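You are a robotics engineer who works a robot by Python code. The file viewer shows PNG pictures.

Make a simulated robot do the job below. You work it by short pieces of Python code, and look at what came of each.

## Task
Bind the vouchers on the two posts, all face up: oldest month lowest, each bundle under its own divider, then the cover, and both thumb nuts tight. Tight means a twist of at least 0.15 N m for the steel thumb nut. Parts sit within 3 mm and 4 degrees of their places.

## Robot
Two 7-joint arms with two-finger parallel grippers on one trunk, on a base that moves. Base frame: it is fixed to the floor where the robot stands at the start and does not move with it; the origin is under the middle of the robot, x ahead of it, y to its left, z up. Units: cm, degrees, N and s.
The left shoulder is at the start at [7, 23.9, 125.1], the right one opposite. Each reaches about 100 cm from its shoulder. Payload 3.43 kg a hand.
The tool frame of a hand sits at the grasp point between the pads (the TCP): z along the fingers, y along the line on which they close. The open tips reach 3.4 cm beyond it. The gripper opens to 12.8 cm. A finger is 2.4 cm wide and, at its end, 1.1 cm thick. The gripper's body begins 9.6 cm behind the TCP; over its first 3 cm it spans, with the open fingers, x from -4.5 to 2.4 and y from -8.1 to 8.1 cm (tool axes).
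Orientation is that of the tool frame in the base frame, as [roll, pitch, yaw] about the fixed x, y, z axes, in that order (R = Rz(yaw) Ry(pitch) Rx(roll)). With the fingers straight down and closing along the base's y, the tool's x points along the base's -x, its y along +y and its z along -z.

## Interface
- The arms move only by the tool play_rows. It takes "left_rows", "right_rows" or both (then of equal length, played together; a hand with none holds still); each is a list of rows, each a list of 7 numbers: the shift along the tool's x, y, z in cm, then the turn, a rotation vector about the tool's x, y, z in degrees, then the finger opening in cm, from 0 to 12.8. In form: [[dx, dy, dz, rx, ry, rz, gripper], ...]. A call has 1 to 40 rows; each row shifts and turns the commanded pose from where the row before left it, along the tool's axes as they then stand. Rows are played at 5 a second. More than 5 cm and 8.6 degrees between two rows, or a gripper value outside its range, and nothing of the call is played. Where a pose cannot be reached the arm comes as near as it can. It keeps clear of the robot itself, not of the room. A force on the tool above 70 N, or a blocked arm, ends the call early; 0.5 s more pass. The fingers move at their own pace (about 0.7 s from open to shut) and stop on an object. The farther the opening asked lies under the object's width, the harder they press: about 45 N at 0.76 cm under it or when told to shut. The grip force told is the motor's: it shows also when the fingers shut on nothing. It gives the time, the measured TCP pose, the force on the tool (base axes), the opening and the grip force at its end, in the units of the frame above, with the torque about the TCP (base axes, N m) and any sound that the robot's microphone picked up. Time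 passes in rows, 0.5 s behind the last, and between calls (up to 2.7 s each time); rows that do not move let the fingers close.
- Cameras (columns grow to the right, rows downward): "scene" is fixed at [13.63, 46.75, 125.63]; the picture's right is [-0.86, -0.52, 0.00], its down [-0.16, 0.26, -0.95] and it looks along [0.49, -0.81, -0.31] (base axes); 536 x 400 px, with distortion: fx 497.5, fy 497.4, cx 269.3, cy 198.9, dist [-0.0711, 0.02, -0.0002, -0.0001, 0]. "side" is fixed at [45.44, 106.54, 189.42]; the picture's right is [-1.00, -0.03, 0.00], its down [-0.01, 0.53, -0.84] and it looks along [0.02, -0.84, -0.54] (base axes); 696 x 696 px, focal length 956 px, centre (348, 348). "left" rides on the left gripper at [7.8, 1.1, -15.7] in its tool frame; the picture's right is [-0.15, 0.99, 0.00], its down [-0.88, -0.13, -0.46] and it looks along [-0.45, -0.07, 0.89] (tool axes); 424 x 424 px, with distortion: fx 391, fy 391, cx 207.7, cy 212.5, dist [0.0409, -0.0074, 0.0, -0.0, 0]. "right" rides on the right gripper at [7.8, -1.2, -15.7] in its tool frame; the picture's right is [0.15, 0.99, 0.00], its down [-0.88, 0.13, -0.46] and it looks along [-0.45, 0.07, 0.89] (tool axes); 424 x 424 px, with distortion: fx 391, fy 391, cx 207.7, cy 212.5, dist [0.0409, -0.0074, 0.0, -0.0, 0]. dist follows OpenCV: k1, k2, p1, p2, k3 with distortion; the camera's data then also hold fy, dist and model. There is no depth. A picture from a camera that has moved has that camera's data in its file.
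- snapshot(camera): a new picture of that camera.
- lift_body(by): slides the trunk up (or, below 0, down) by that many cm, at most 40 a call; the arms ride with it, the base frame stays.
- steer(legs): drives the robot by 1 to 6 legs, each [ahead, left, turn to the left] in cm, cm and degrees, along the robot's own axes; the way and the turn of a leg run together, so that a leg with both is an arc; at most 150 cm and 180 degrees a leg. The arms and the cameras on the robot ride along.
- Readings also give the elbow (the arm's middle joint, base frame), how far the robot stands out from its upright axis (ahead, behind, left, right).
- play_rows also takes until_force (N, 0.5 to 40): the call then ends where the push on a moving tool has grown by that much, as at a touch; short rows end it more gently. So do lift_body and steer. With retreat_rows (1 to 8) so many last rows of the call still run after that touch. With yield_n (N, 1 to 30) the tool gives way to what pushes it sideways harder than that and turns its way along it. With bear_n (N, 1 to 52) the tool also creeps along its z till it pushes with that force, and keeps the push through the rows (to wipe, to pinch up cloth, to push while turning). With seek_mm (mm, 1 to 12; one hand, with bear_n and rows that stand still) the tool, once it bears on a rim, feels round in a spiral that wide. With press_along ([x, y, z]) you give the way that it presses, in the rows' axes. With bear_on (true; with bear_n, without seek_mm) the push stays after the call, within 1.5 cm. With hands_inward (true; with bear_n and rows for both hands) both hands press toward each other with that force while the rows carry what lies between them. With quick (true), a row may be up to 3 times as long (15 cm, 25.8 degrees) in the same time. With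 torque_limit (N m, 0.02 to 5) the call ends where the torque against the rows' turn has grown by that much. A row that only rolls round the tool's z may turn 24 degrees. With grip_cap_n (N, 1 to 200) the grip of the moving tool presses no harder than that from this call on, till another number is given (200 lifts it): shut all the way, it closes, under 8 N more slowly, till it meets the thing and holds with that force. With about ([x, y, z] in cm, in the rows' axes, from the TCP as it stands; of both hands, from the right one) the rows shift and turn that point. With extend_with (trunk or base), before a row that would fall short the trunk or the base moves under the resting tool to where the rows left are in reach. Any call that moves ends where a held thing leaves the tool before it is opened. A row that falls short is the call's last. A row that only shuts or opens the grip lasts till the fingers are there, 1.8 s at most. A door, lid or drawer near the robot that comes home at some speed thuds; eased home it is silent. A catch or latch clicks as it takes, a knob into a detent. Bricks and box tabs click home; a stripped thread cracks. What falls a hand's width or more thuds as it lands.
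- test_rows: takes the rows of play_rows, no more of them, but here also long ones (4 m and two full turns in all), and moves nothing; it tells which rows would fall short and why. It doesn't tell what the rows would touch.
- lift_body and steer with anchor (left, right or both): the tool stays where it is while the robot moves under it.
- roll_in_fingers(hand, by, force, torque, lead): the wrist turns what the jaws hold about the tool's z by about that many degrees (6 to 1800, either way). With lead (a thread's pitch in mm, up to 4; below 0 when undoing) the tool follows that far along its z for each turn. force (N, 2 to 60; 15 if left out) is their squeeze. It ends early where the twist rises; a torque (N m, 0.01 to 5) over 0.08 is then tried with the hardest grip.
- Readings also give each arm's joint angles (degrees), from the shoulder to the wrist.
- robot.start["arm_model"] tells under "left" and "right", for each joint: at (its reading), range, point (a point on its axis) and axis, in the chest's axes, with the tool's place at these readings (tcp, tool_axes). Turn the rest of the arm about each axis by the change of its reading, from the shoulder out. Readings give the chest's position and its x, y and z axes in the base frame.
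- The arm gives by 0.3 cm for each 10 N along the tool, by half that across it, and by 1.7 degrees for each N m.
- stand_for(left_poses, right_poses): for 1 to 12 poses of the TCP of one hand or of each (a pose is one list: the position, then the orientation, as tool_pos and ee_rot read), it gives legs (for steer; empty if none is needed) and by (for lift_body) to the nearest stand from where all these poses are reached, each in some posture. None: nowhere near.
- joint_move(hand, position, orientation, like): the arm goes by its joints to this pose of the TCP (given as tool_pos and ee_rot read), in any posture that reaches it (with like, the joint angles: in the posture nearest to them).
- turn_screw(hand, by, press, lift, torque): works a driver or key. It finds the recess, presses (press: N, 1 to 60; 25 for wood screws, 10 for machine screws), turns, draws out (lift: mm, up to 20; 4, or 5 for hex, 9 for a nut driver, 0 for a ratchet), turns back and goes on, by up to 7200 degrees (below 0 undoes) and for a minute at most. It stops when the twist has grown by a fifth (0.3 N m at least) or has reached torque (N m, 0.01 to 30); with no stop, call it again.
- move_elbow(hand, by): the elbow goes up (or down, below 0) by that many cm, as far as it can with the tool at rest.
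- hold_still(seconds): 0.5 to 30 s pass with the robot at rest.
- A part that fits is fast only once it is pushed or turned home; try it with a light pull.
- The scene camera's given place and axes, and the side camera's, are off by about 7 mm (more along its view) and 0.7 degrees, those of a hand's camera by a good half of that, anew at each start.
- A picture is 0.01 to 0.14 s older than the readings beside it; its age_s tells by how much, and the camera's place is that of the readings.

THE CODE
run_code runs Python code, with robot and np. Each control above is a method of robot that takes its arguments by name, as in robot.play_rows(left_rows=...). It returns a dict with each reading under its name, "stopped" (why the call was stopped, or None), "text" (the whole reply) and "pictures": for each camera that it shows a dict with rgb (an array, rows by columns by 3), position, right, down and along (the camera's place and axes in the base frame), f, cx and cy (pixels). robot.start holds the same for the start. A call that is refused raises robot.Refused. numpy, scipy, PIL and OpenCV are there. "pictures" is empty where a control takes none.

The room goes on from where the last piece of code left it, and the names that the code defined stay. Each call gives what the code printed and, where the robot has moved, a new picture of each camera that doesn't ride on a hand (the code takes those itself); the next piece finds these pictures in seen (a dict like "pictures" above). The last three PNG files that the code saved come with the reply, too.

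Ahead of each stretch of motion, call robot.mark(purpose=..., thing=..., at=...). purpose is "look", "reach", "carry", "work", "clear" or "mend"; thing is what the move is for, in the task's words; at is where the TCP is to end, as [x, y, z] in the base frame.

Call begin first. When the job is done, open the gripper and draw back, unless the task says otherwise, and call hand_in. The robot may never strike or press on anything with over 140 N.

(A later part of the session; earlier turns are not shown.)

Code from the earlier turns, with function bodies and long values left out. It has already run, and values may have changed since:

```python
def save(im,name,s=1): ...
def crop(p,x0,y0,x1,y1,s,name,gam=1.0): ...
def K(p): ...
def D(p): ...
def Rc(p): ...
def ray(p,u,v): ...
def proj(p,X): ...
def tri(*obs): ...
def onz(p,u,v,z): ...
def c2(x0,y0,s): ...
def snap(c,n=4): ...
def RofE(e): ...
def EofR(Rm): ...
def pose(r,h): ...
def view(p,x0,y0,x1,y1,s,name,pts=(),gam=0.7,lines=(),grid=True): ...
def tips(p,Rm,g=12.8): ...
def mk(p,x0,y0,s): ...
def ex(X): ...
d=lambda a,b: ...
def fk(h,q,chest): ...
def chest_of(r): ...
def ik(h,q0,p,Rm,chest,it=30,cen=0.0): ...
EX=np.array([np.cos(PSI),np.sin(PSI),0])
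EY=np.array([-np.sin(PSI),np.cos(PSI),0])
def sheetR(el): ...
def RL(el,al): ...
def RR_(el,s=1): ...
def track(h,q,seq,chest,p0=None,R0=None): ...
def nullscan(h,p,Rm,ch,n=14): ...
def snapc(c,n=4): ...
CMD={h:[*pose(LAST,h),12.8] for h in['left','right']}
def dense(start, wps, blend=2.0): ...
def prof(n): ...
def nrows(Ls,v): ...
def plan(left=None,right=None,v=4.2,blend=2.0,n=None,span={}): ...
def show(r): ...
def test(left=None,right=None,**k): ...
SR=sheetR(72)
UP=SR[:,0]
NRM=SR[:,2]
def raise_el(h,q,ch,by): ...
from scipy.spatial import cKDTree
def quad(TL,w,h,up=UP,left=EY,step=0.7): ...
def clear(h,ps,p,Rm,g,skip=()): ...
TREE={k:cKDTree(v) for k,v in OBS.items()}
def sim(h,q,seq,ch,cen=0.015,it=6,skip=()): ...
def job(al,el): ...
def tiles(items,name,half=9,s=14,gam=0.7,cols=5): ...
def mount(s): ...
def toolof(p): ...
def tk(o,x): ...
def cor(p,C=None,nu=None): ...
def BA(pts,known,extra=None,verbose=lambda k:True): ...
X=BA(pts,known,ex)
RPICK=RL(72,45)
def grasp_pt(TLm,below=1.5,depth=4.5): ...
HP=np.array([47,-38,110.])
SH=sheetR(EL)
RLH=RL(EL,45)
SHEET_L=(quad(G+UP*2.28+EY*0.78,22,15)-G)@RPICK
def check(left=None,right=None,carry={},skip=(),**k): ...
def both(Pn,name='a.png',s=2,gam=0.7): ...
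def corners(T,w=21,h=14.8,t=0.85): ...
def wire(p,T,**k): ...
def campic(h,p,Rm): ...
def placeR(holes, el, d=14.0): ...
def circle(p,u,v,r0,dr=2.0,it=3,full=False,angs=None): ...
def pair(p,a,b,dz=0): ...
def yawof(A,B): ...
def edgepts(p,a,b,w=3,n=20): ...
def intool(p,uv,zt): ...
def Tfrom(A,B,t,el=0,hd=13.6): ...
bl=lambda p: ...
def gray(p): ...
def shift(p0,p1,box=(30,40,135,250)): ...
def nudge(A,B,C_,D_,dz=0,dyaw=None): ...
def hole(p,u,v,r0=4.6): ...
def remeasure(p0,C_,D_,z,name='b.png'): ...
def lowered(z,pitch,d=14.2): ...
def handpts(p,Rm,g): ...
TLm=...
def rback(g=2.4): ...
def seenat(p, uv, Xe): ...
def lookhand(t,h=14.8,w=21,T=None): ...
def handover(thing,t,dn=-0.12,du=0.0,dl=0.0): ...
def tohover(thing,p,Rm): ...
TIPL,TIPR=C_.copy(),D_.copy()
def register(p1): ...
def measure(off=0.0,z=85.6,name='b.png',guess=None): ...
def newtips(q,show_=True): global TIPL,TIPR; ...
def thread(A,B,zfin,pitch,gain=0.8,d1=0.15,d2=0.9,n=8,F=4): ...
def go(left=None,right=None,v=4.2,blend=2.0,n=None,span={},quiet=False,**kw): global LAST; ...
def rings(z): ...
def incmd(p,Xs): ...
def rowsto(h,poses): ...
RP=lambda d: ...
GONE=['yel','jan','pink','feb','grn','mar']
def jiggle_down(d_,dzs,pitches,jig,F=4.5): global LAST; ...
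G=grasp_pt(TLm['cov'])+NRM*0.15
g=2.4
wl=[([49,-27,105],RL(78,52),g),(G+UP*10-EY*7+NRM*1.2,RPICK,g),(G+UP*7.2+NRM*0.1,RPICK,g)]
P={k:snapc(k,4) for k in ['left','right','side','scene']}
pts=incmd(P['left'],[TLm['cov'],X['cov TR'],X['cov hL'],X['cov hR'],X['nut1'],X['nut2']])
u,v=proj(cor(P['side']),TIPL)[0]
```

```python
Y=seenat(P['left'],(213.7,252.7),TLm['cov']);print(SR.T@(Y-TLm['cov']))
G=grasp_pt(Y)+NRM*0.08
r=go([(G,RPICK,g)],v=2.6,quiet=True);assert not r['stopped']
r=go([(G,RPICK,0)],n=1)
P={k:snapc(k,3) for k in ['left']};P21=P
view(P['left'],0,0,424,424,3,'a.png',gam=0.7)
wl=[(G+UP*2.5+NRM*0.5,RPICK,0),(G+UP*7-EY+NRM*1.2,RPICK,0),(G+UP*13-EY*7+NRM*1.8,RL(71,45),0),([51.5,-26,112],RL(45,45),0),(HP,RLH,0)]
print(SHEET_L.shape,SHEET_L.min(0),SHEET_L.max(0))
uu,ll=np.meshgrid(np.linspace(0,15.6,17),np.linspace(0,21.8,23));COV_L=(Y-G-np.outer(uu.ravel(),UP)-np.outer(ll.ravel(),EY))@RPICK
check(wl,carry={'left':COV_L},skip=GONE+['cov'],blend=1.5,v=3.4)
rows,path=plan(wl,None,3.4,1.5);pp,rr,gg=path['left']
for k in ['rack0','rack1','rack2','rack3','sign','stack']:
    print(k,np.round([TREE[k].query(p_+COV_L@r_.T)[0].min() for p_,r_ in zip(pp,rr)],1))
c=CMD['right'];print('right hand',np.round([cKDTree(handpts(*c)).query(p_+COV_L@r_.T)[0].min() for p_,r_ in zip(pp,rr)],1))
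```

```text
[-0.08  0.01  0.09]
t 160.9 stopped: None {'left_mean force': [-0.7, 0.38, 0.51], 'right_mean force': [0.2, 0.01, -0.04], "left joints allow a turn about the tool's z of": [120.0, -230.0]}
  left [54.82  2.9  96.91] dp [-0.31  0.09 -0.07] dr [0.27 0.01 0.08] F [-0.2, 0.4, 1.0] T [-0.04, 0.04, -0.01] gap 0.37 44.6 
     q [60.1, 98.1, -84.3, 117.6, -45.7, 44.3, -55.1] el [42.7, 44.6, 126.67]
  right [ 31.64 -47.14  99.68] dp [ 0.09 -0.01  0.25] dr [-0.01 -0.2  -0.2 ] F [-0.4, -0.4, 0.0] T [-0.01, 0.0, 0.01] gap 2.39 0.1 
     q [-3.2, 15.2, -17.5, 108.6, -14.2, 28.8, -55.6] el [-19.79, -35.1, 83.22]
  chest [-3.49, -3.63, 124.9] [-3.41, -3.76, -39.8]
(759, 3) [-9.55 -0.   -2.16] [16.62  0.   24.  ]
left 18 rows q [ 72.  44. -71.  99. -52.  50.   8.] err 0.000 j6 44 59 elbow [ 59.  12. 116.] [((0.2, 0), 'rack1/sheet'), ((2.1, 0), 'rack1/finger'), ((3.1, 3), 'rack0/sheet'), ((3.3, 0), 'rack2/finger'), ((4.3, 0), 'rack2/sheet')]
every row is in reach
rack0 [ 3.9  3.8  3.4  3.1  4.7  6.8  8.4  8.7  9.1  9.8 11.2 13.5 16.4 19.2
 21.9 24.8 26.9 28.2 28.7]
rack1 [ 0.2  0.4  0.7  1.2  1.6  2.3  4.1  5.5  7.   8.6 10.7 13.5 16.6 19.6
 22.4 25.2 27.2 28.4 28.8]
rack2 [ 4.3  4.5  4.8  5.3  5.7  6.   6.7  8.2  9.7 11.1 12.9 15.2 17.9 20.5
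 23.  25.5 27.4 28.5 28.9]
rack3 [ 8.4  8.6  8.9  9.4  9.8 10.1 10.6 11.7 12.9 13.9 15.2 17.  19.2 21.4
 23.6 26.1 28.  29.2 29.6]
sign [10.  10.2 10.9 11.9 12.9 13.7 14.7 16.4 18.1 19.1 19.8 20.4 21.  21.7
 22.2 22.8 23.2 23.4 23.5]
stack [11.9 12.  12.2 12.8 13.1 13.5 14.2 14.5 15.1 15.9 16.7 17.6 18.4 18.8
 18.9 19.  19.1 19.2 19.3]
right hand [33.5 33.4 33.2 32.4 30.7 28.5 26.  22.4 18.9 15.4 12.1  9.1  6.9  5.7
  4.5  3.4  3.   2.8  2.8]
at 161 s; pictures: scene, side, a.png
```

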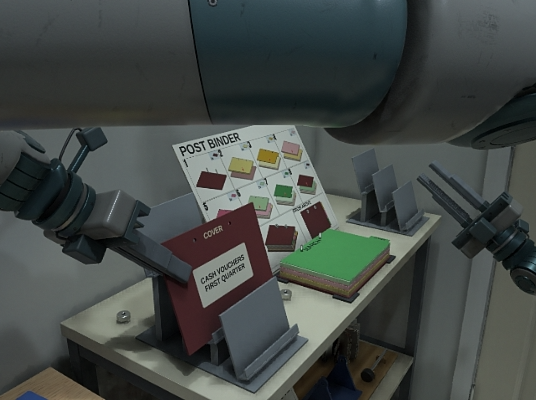

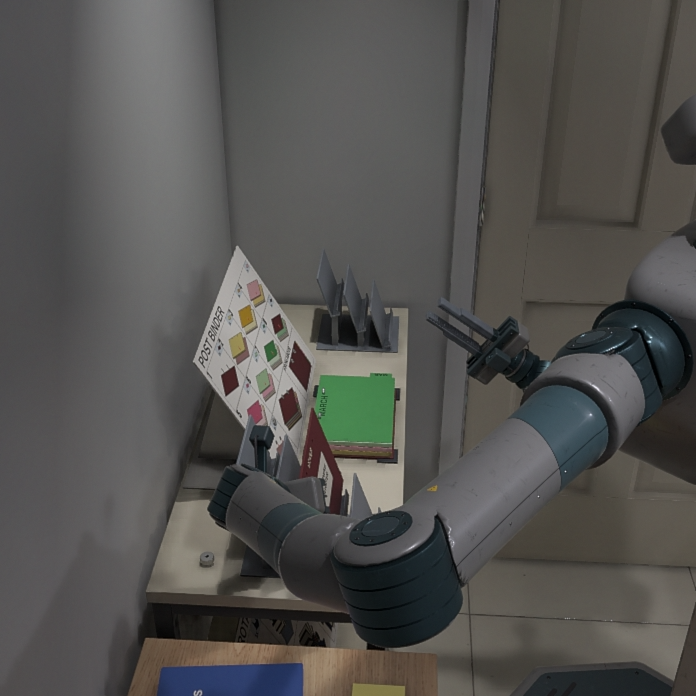

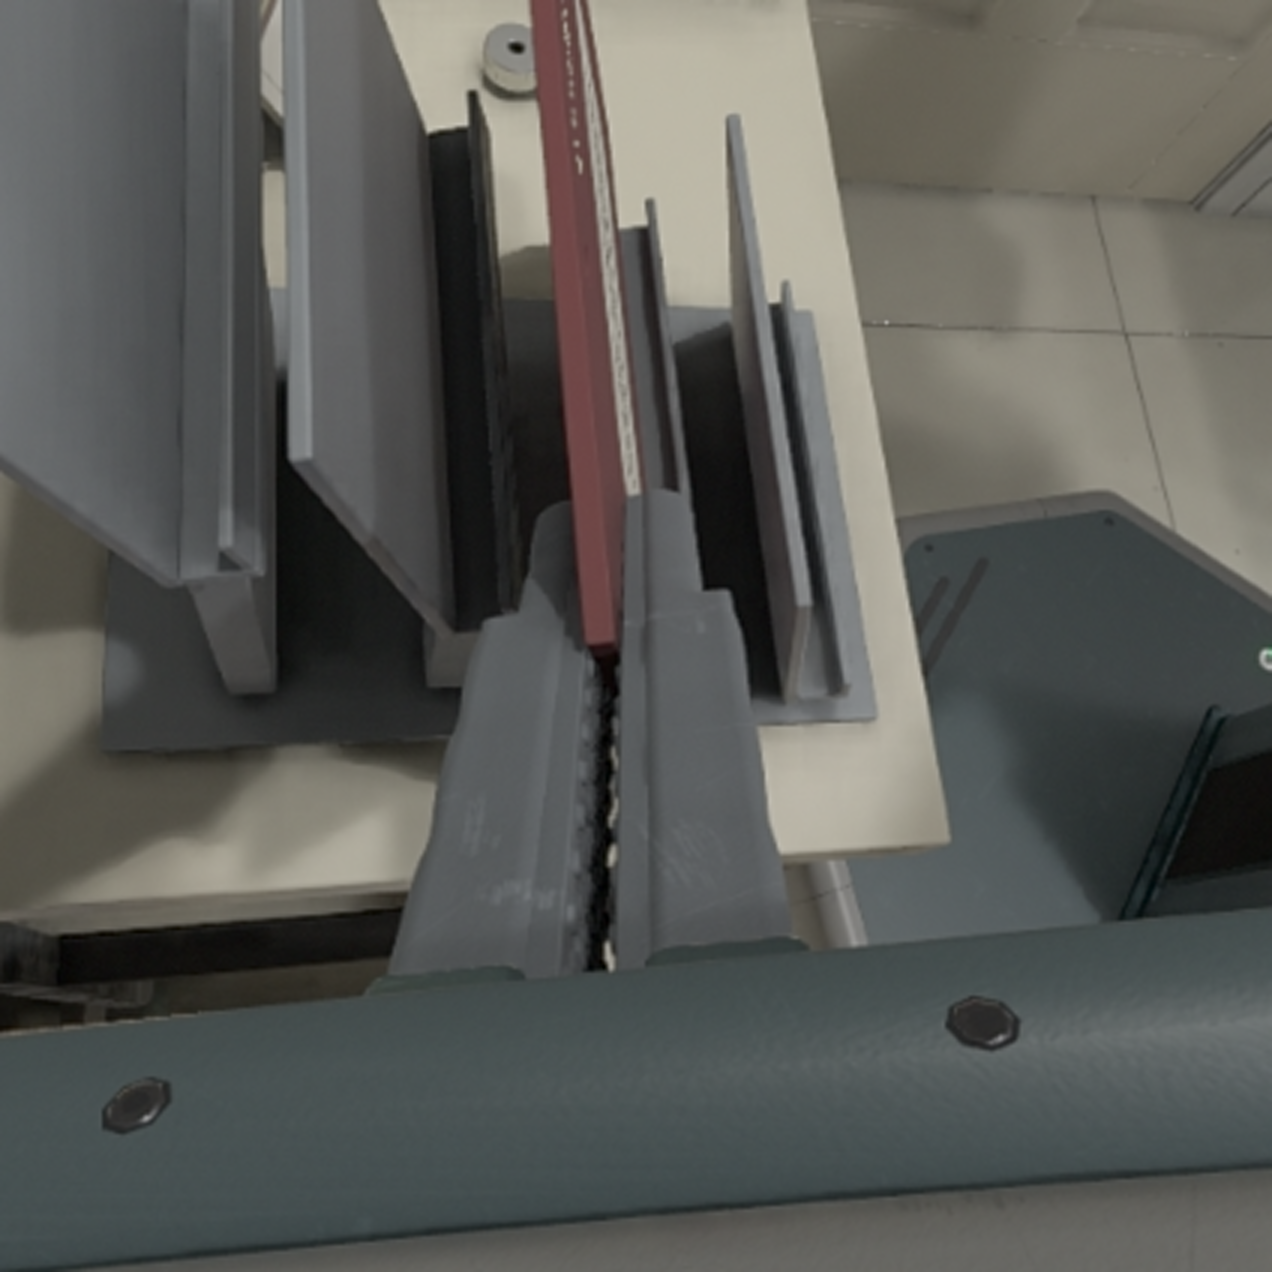

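```python
HP0=HP.copy();HP=HP0+SH@np.array([0.8,0.38,0])
wl[-1]=(HP,RLH,0)
robot.mark(purpose="carry",thing="cover",at=HP.round(1).tolist())
r=go(wl,blend=1.5,v=3.4)
GONE.append('cov')
Pn=lookhand(0.35,15.6,21.8)
P22={k:snapc(k,4) for k in ['left','side','scene']}
view(P22['left'],0,0,424,424,2,'b.png',gam=0.7);
```

```text
t 165.1 stopped: None {"left joints allow a turn about the tool's z of": [190.0, -230.0]}
  left [ 47.52 -37.7  110.5 ] dp [-0.15 -0.05  0.04] dr [ 0.3  -0.18  0.22] F [0.4, -1.1, -0.5] T [0.13, -0.04, -0.01] gap 0.37 44.8 
     q [73.9, 45.6, -73.1, 99.8, -50.6, 49.7, 7.4] el [59.21, 12.52, 116.61]
  right [ 31.62 -47.16  99.68] dp [ 0.07 -0.03  0.25] dr [-0.01 -0.2  -0.2 ] F [-0.5, 0.6, -0.3] T [0.02, 0.03, 0.01] gap 2.39 0.1 
     q [-3.4, 15.2, -17.5, 108.8, -14.3, 28.8, -55.7] el [-19.72, -35.13, 83.52]
  chest [-3.38, -3.83, 124.94] [-3.41, -3.75, -39.8]
at 165 s; pictures: scene, side, a.png, b.png
```

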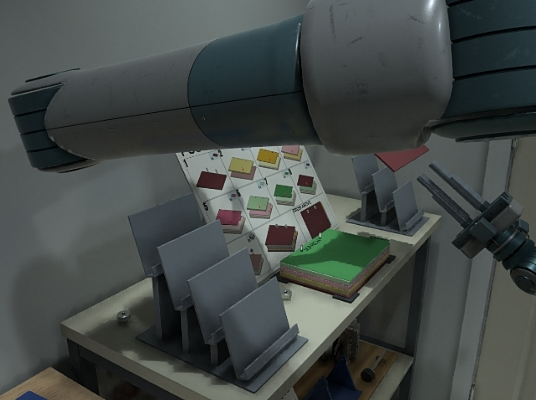

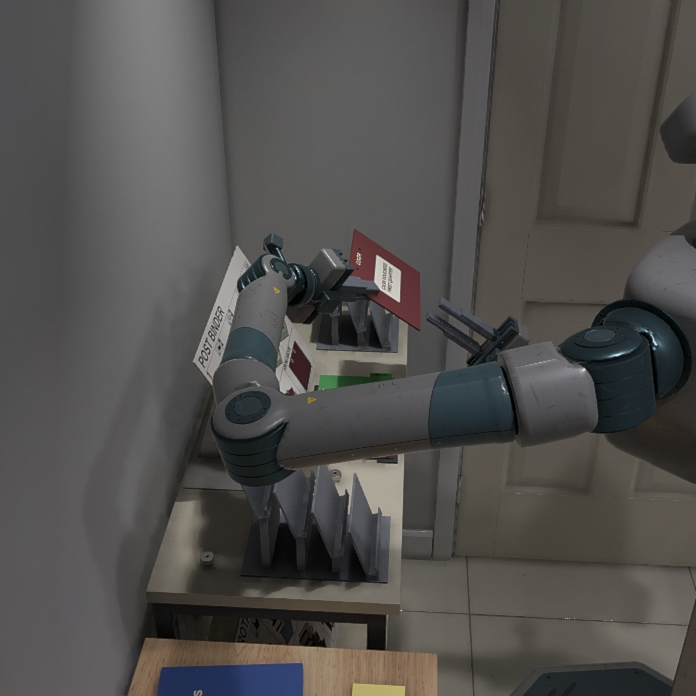

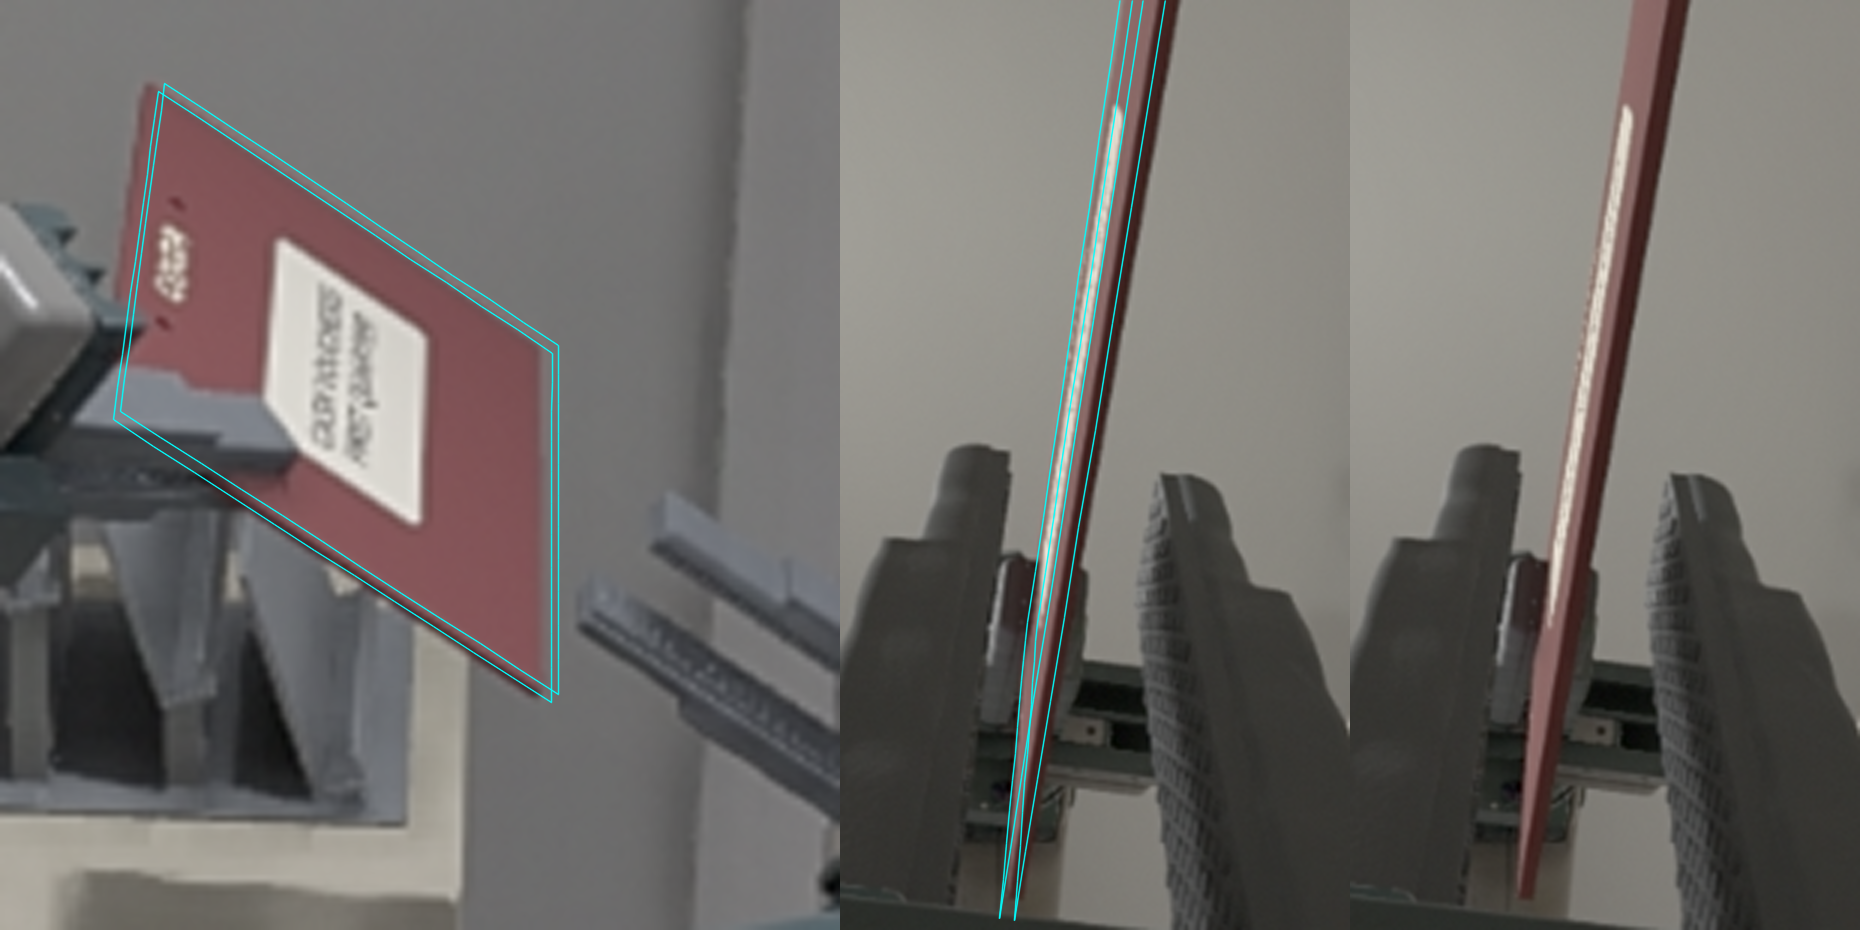

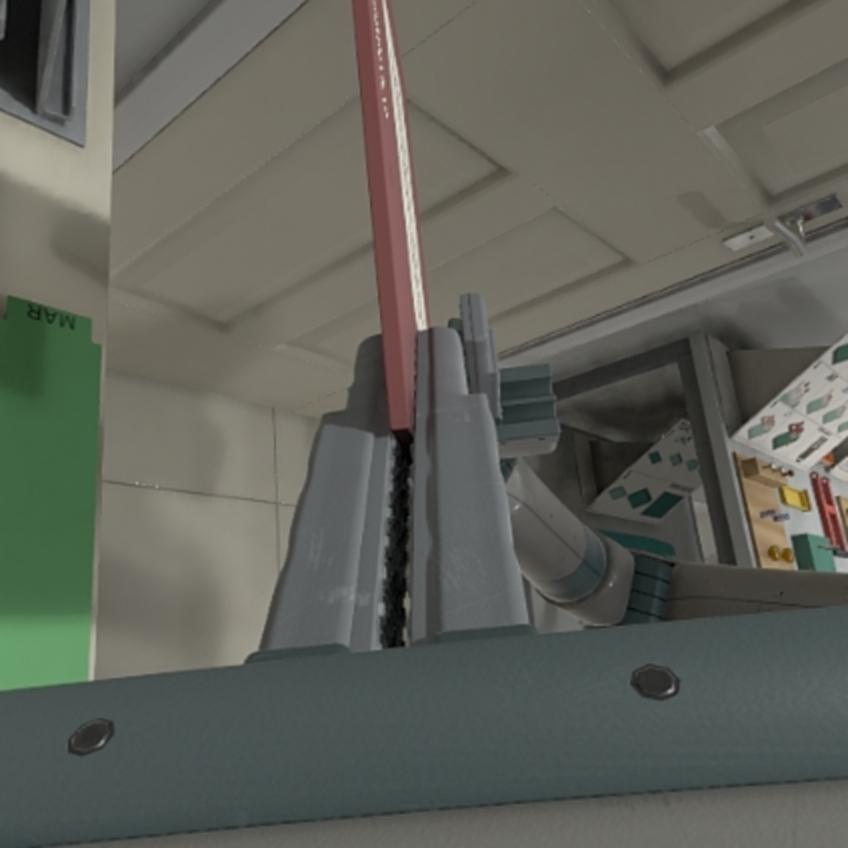

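```python
handover("cover",0.37,dn=-0.3,du=0.1)
r=tohover("cover",np.array([40.35,-40.45,87.6])-EX*2.0,RP(6.5))
A,B,q=measure(2.0,85.8)
newtips(q)
```

```text
t 167.1 stopped: None {'left_mean force': [0.2, 0.28, -1.71], 'right_mean force': [-0.25, 0.22, 0.62], "right joints allow a turn about the tool's z of": [300.0, -140.0]}
  left [ 47.55 -37.69 110.48] dp [-0.12 -0.04  0.02] dr [ 0.28 -0.32  0.16] F [0.4, 0.4, -2.9] T [0.14, -0.13, 0.0] gap 0.37 45.4 
     q [73.9, 45.6, -73.2, 99.9, -50.6, 49.7, 7.4] el [59.28, 11.95, 117.15]
  right [ 36.16 -47.32 102.64] dp [-0.15 -0.    0.24] dr [ 0.19 -0.21 -0.  ] F [-0.6, 0.6, 1.4] T [0.14, -0.13, 0.04] gap 0.3 44.4 
     q [3.0, 13.2, -20.1, 107.8, -15.3, 23.2, -54.6] el [-15.25, -36.6, 83.3]
  chest [-3.35, -3.85, 124.94] [-3.41, -3.76, -39.8]
t 168.1 stopped: None {'left_mean force': [0.37, 0.18, -1.16], 'right_mean force': [-0.38, 0.15, 0.69], "left joints allow a turn about the tool's z of": [190.0, -230.0]}
  left [ 47.55 -37.69 110.46] dp [-0.12 -0.04  0.  ] dr [-0.06  0.12  0.12] F [0.0, 0.0, -0.1] T [0.02, 0.0, 0.04] gap 2.42 0.0 
     q [73.6, 45.6, -72.9, 99.7, -50.2, 49.6, 7.0] el [59.33, 11.85, 117.03]
  right [ 36.17 -47.33 102.55] dp [-0.14 -0.01  0.15] dr [ 0.   0.1 -0. ] F [-0.2, 0.0, 0.0] T [-0.02, 0.09, -0.01] gap 0.29 45.6 
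     q [3.0, 13.4, -20.2, 107.9, -15.4, 22.9, -54.7] el [-15.15, -36.61, 83.23]
  chest [-3.35, -3.85, 124.94] [-3.41, -3.76, -39.8]
t 172.6 stopped: None {"left joints allow a turn about the tool's z of": [180.0, -160.0], "right joints allow a turn about the tool's z of": [170.0, -210.0]}
  left [ 53.29 -32.31  93.06] dp [-0.01 -0.11 -0.14] dr [0.28 0.22 0.33] F [-0.3, -0.4, 0.3] T [0.02, 0.02, -0.02] gap 2.42 0.1 
     q [78.6, 45.9, -91.5, 108.3, -101.5, 55.1, 12.6] el [59.67, 12.14, 118.48]
  right [ 38.33 -40.39  87.76] dp [-0.02 -0.02  0.16] dr [-0.01 -0.2  -0.05] F [-0.2, 0.0, 0.3] T [0.0, 0.13, -0.01] gap 0.29 44.8 
     q [7.7, 26.1, -44.1, 116.6, -11.6, -22.6, -54.7] el [-18.33, -44.21, 86.31]
  chest [-3.39, -3.85, 124.99] [-3.41, -3.76, -39.8]
register 14 [ 0.02 -0.12 -0.01  0.05  0.06 -0.01] res 0.04
[[192.48, 146.5, 4.52, 0.05], [177.88, 22.39, 4.66, 0.09]]
hole - tip  L [-1.77 -0.07  1.21]  R [-1.74 -0.09  1.21] yaw 0.2
tips [ 55.13 -36.76  84.84] [ 54.83 -44.73  84.84] moved [ 0.   -0.01  0.  ] [ 0.03 -0.01  0.  ] spacing 7.98
at 173 s; pictures: scene, side, b.png, c.png
```

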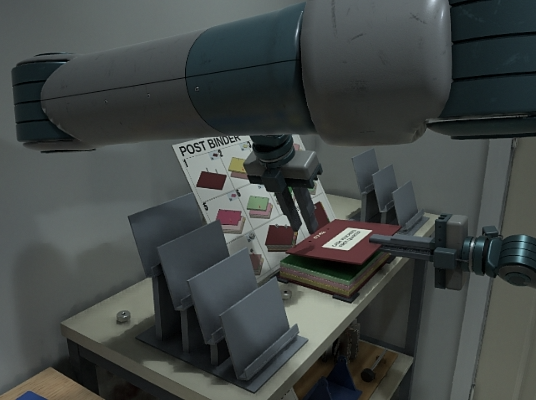

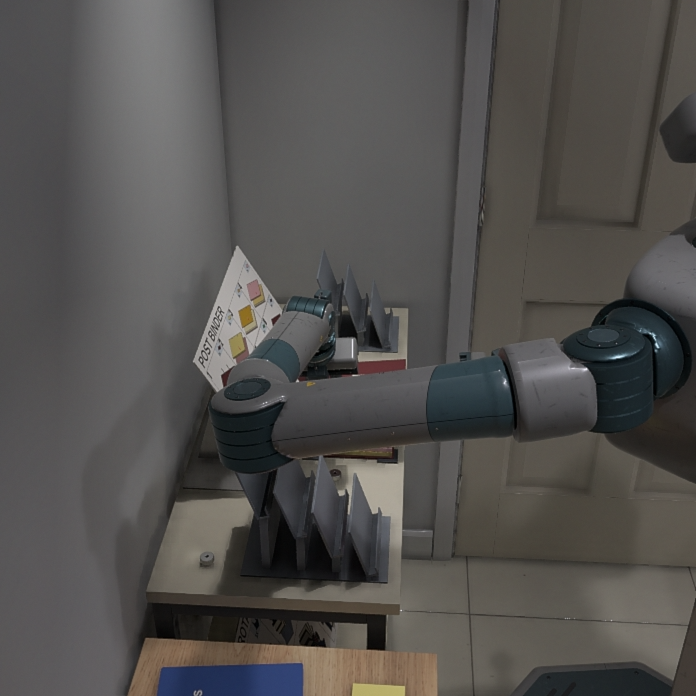

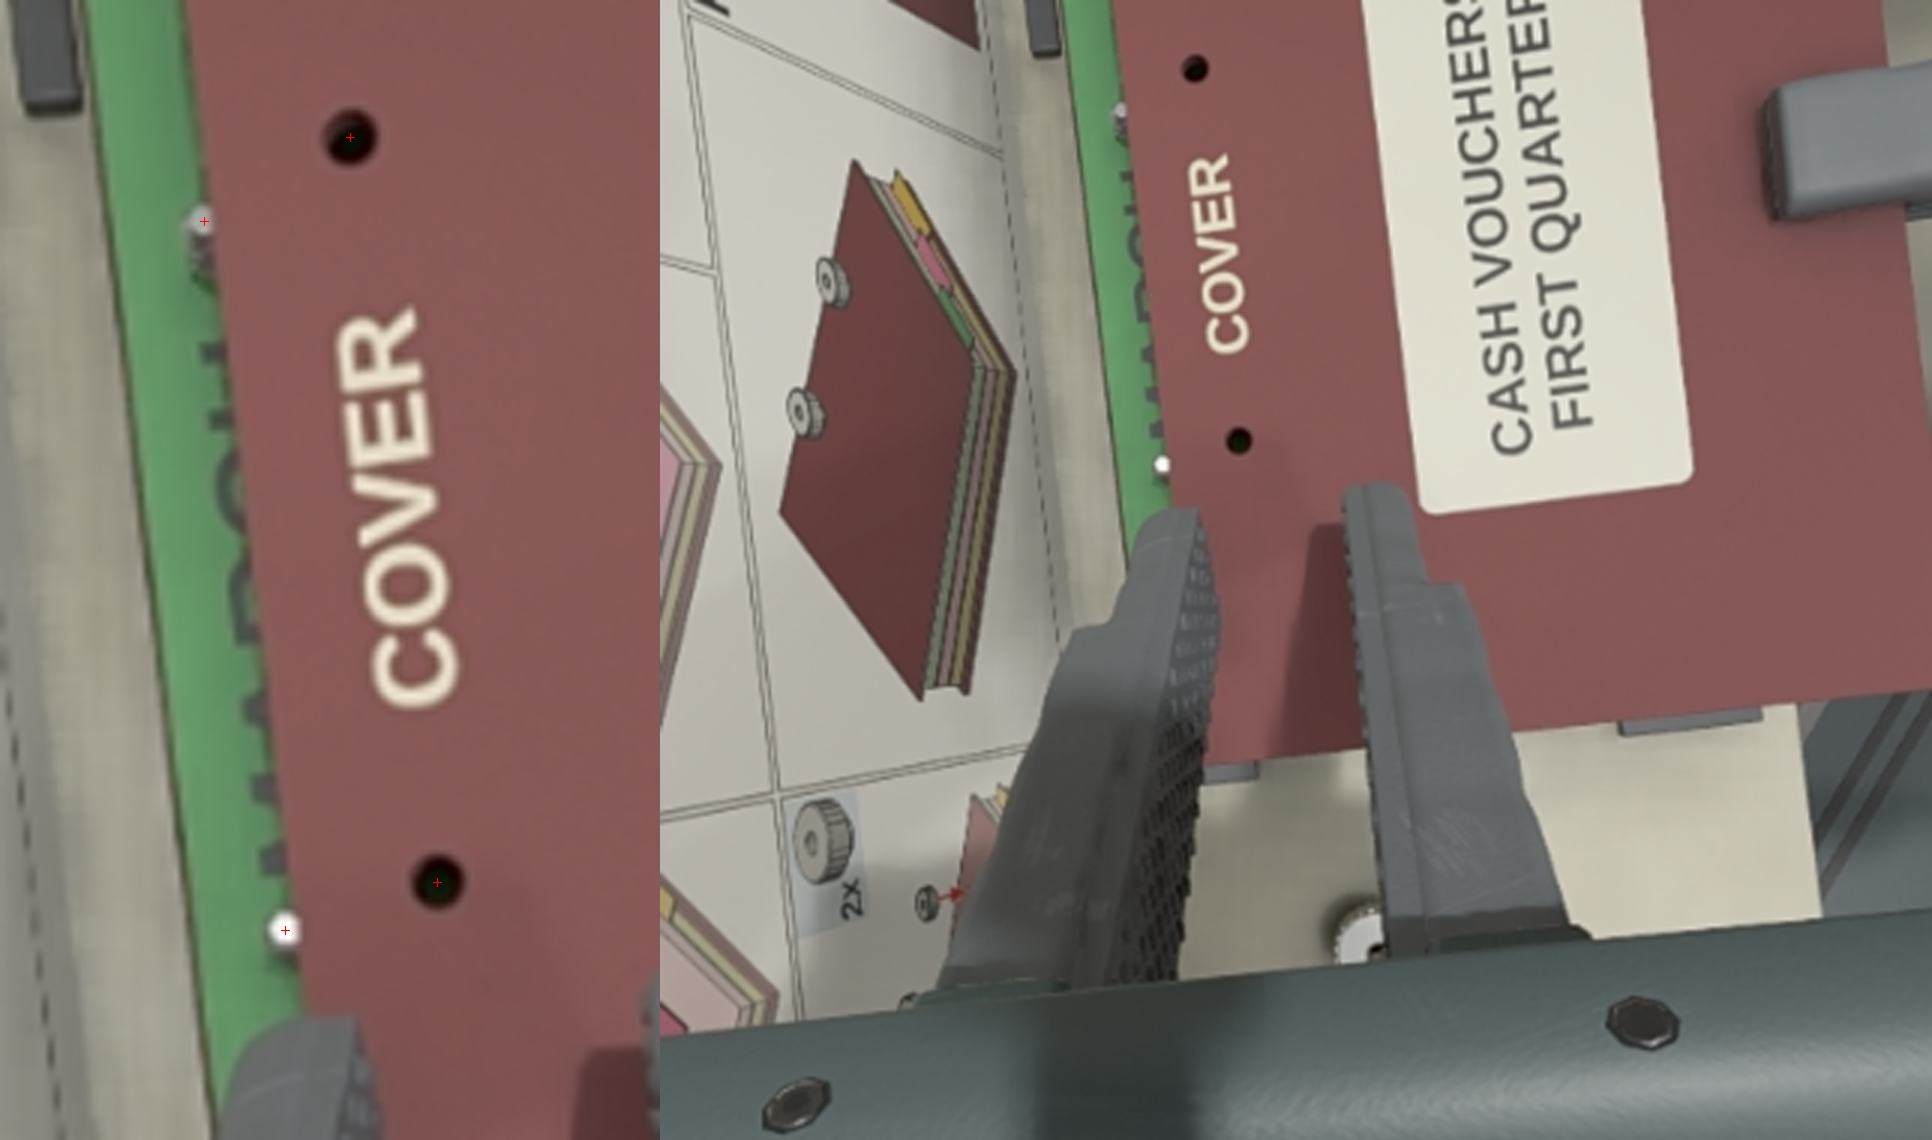

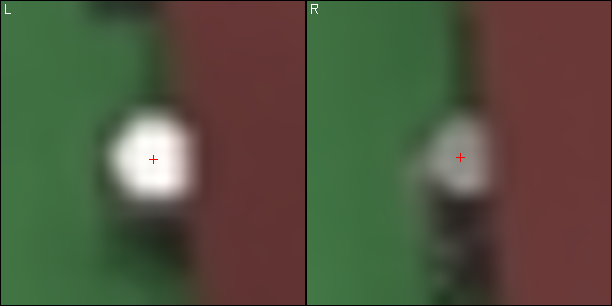

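```python
TIPR=TIPR-np.array([0.03,0,0])
r=go(right=[nudge(A,B,TIPL+EX*0.03,TIPR+EX*0.03,-0.5)],n=4)
A,B,q=measure(0,85.55)
```

```text
t 174.1 stopped: None {"right joints allow a turn about the tool's z of": [170.0, -210.0]}
  left [ 53.27 -32.3   93.05] dp [-0.03 -0.1  -0.15] dr [0.18 0.04 0.33] F [0.2, -0.6, 0.5] T [-0.04, -0.01, 0.03] gap 2.42 0.1 
     q [78.6, 45.9, -91.5, 108.4, -101.6, 55.1, 12.7] el [59.67, 12.14, 118.48]
  right [ 40.29 -40.38  87.38] dp [ 0.15 -0.14  0.28] dr [-0.02 -0.3   0.11] F [0.3, 1.0, 0.7] T [-0.01, 0.1, 0.03] gap 0.29 44.9 
     q [9.4, 24.3, -44.8, 114.0, -11.7, -22.3, -54.8] el [-16.55, -44.21, 86.26]
  chest [-3.38, -3.85, 124.99] [-3.41, -3.76, -39.8]
register 12 [ 0.06 -0.13  0.    0.09  0.06 -0.03] res 0.05
[[166.9, 151.28, 4.56, 0.04], [152.25, 28.79, 4.54, 0.07]]
hole - tip  L [-0.06 -0.03  0.84]  R [-0.02 -0.06  0.84] yaw 0.29
at 174 s; pictures: scene, side, b.png
```

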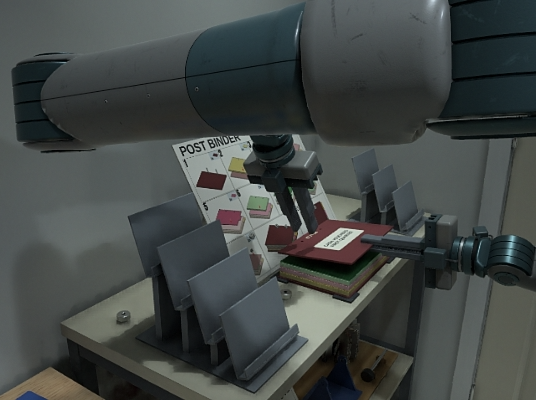

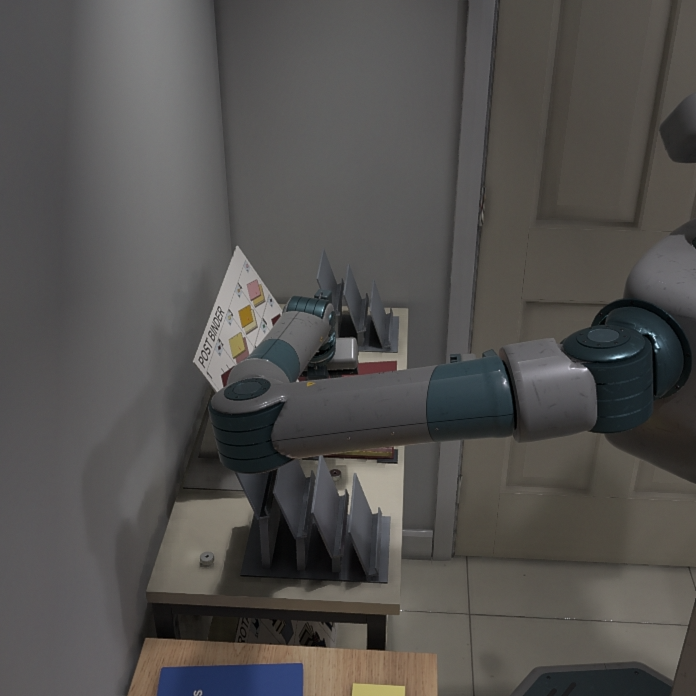

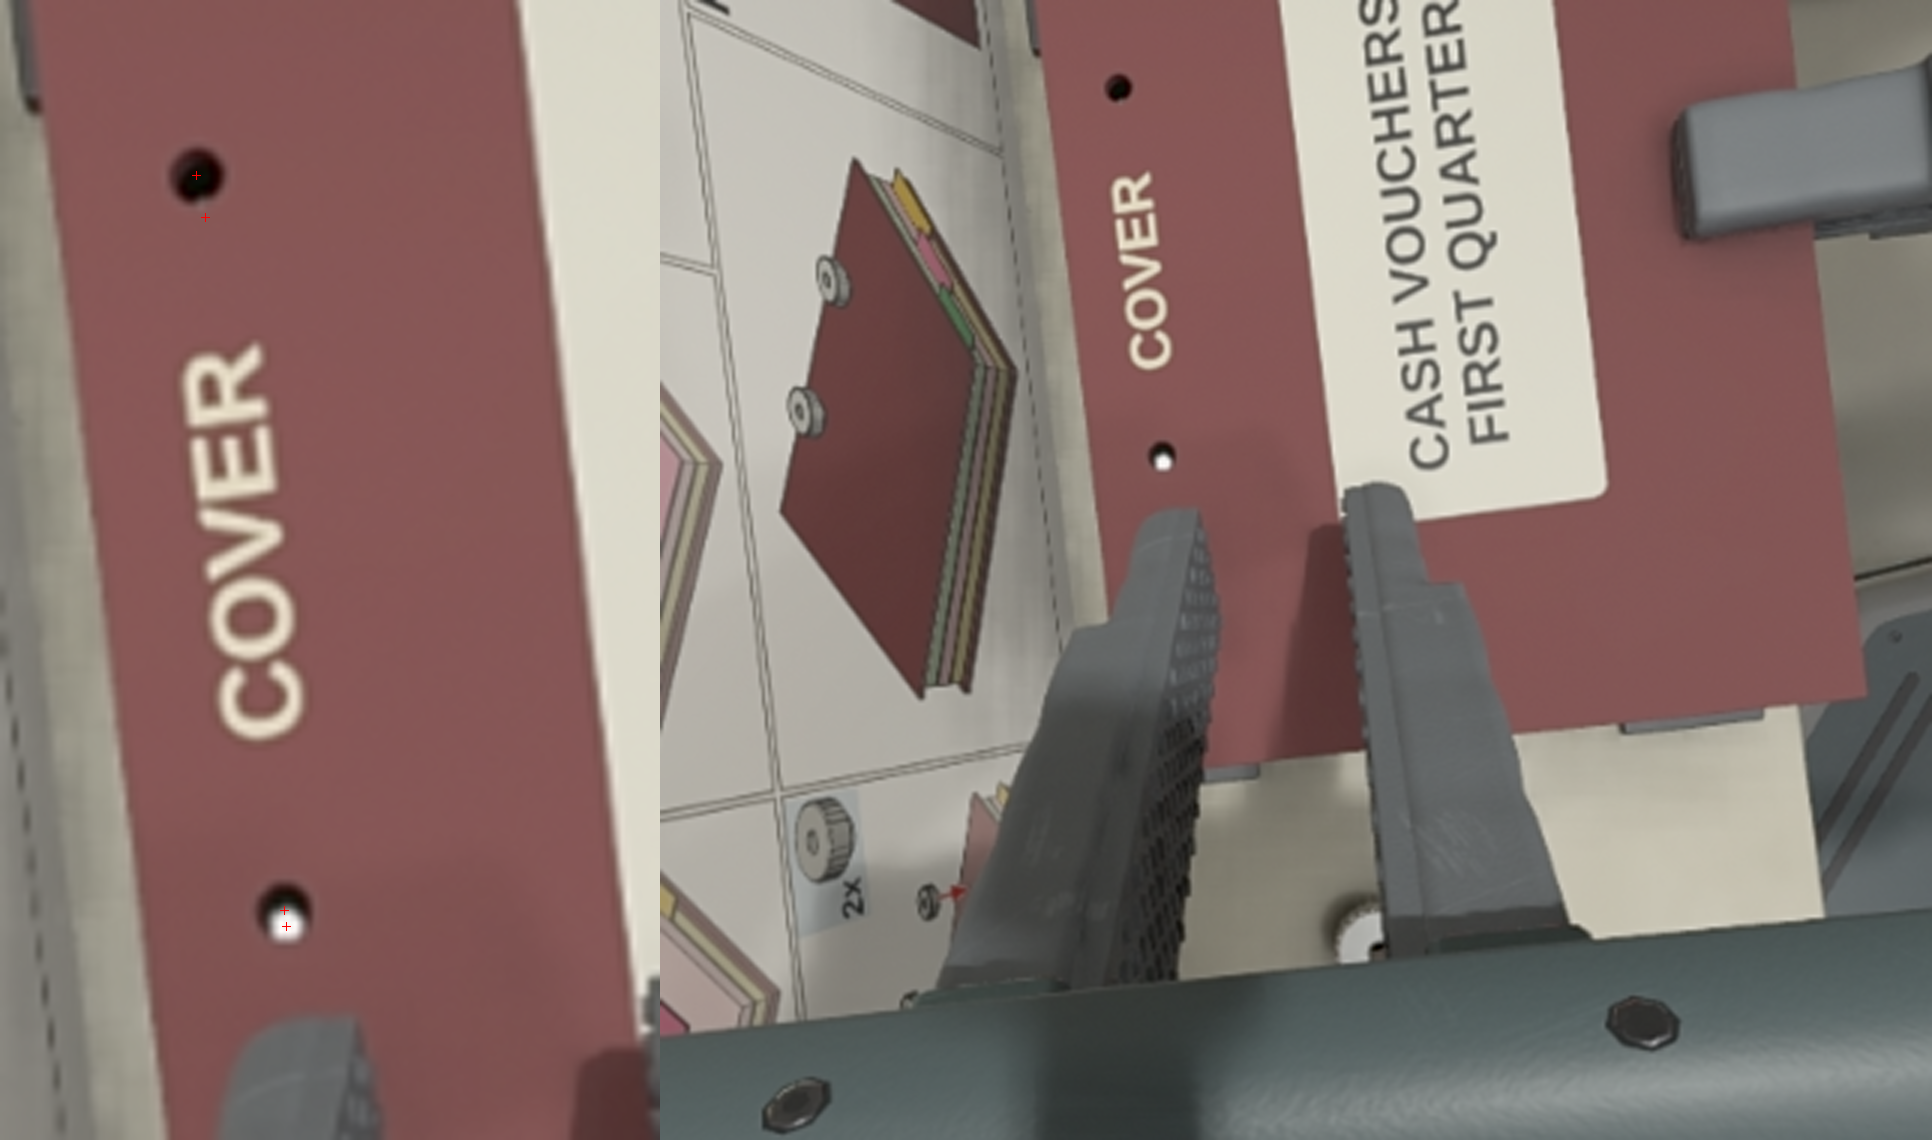

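```python
r=jiggle_down(np.array([0.055,0.045,0]),[0.12,0.5,0.9,1.25,1.48,1.6,1.62],[0,0,0,0,0,0.1,0.35],[(0,0)]*7)
q=rings(84.0)
P={k:snapc(k,4) for k in ['right','scene']}
u,v=proj(cor(P['scene']),TIPL)[0];b=view(P['scene'],int(u)-60,int(v)-50,int(u)+120,int(v)+80,6,'b.png')
both({'left':q,'right':P['right']},'c.png',gam=0.7)
```

```text
t 175.8 stopped: None {"right joints allow a turn about the tool's z of": [170.0, -210.0]}
  left [ 53.27 -32.29  93.06] dp [-0.03 -0.09 -0.14] dr [0.18 0.04 0.33] F [0.2, 0.6, -0.6] T [-0.03, -0.02, -0.04] gap 2.42 0.0 
     q [78.6, 45.9, -91.5, 108.4, -101.6, 55.1, 12.7] el [59.67, 12.14, 118.48]
  right [ 40.22 -40.09  85.85] dp [0.02 0.11 0.37] dr [-0.06 -1.15 -0.39] F [2.2, -1.5, 2.4] T [-0.12, -0.4, -0.14] gap 0.32 45.5 
     q [7.5, 22.7, -43.5, 111.5, -13.8, -19.3, -54.8] el [-17.05, -42.73, 85.1]
  chest [-3.39, -3.83, 124.99] [-3.41, -3.76, -39.8]
register 13 [ 0.03 -0.07  0.   -0.04 -0.01 -0.04] res 0.07
at 176 s; pictures: scene, side, a.png, b.png, c.png
```

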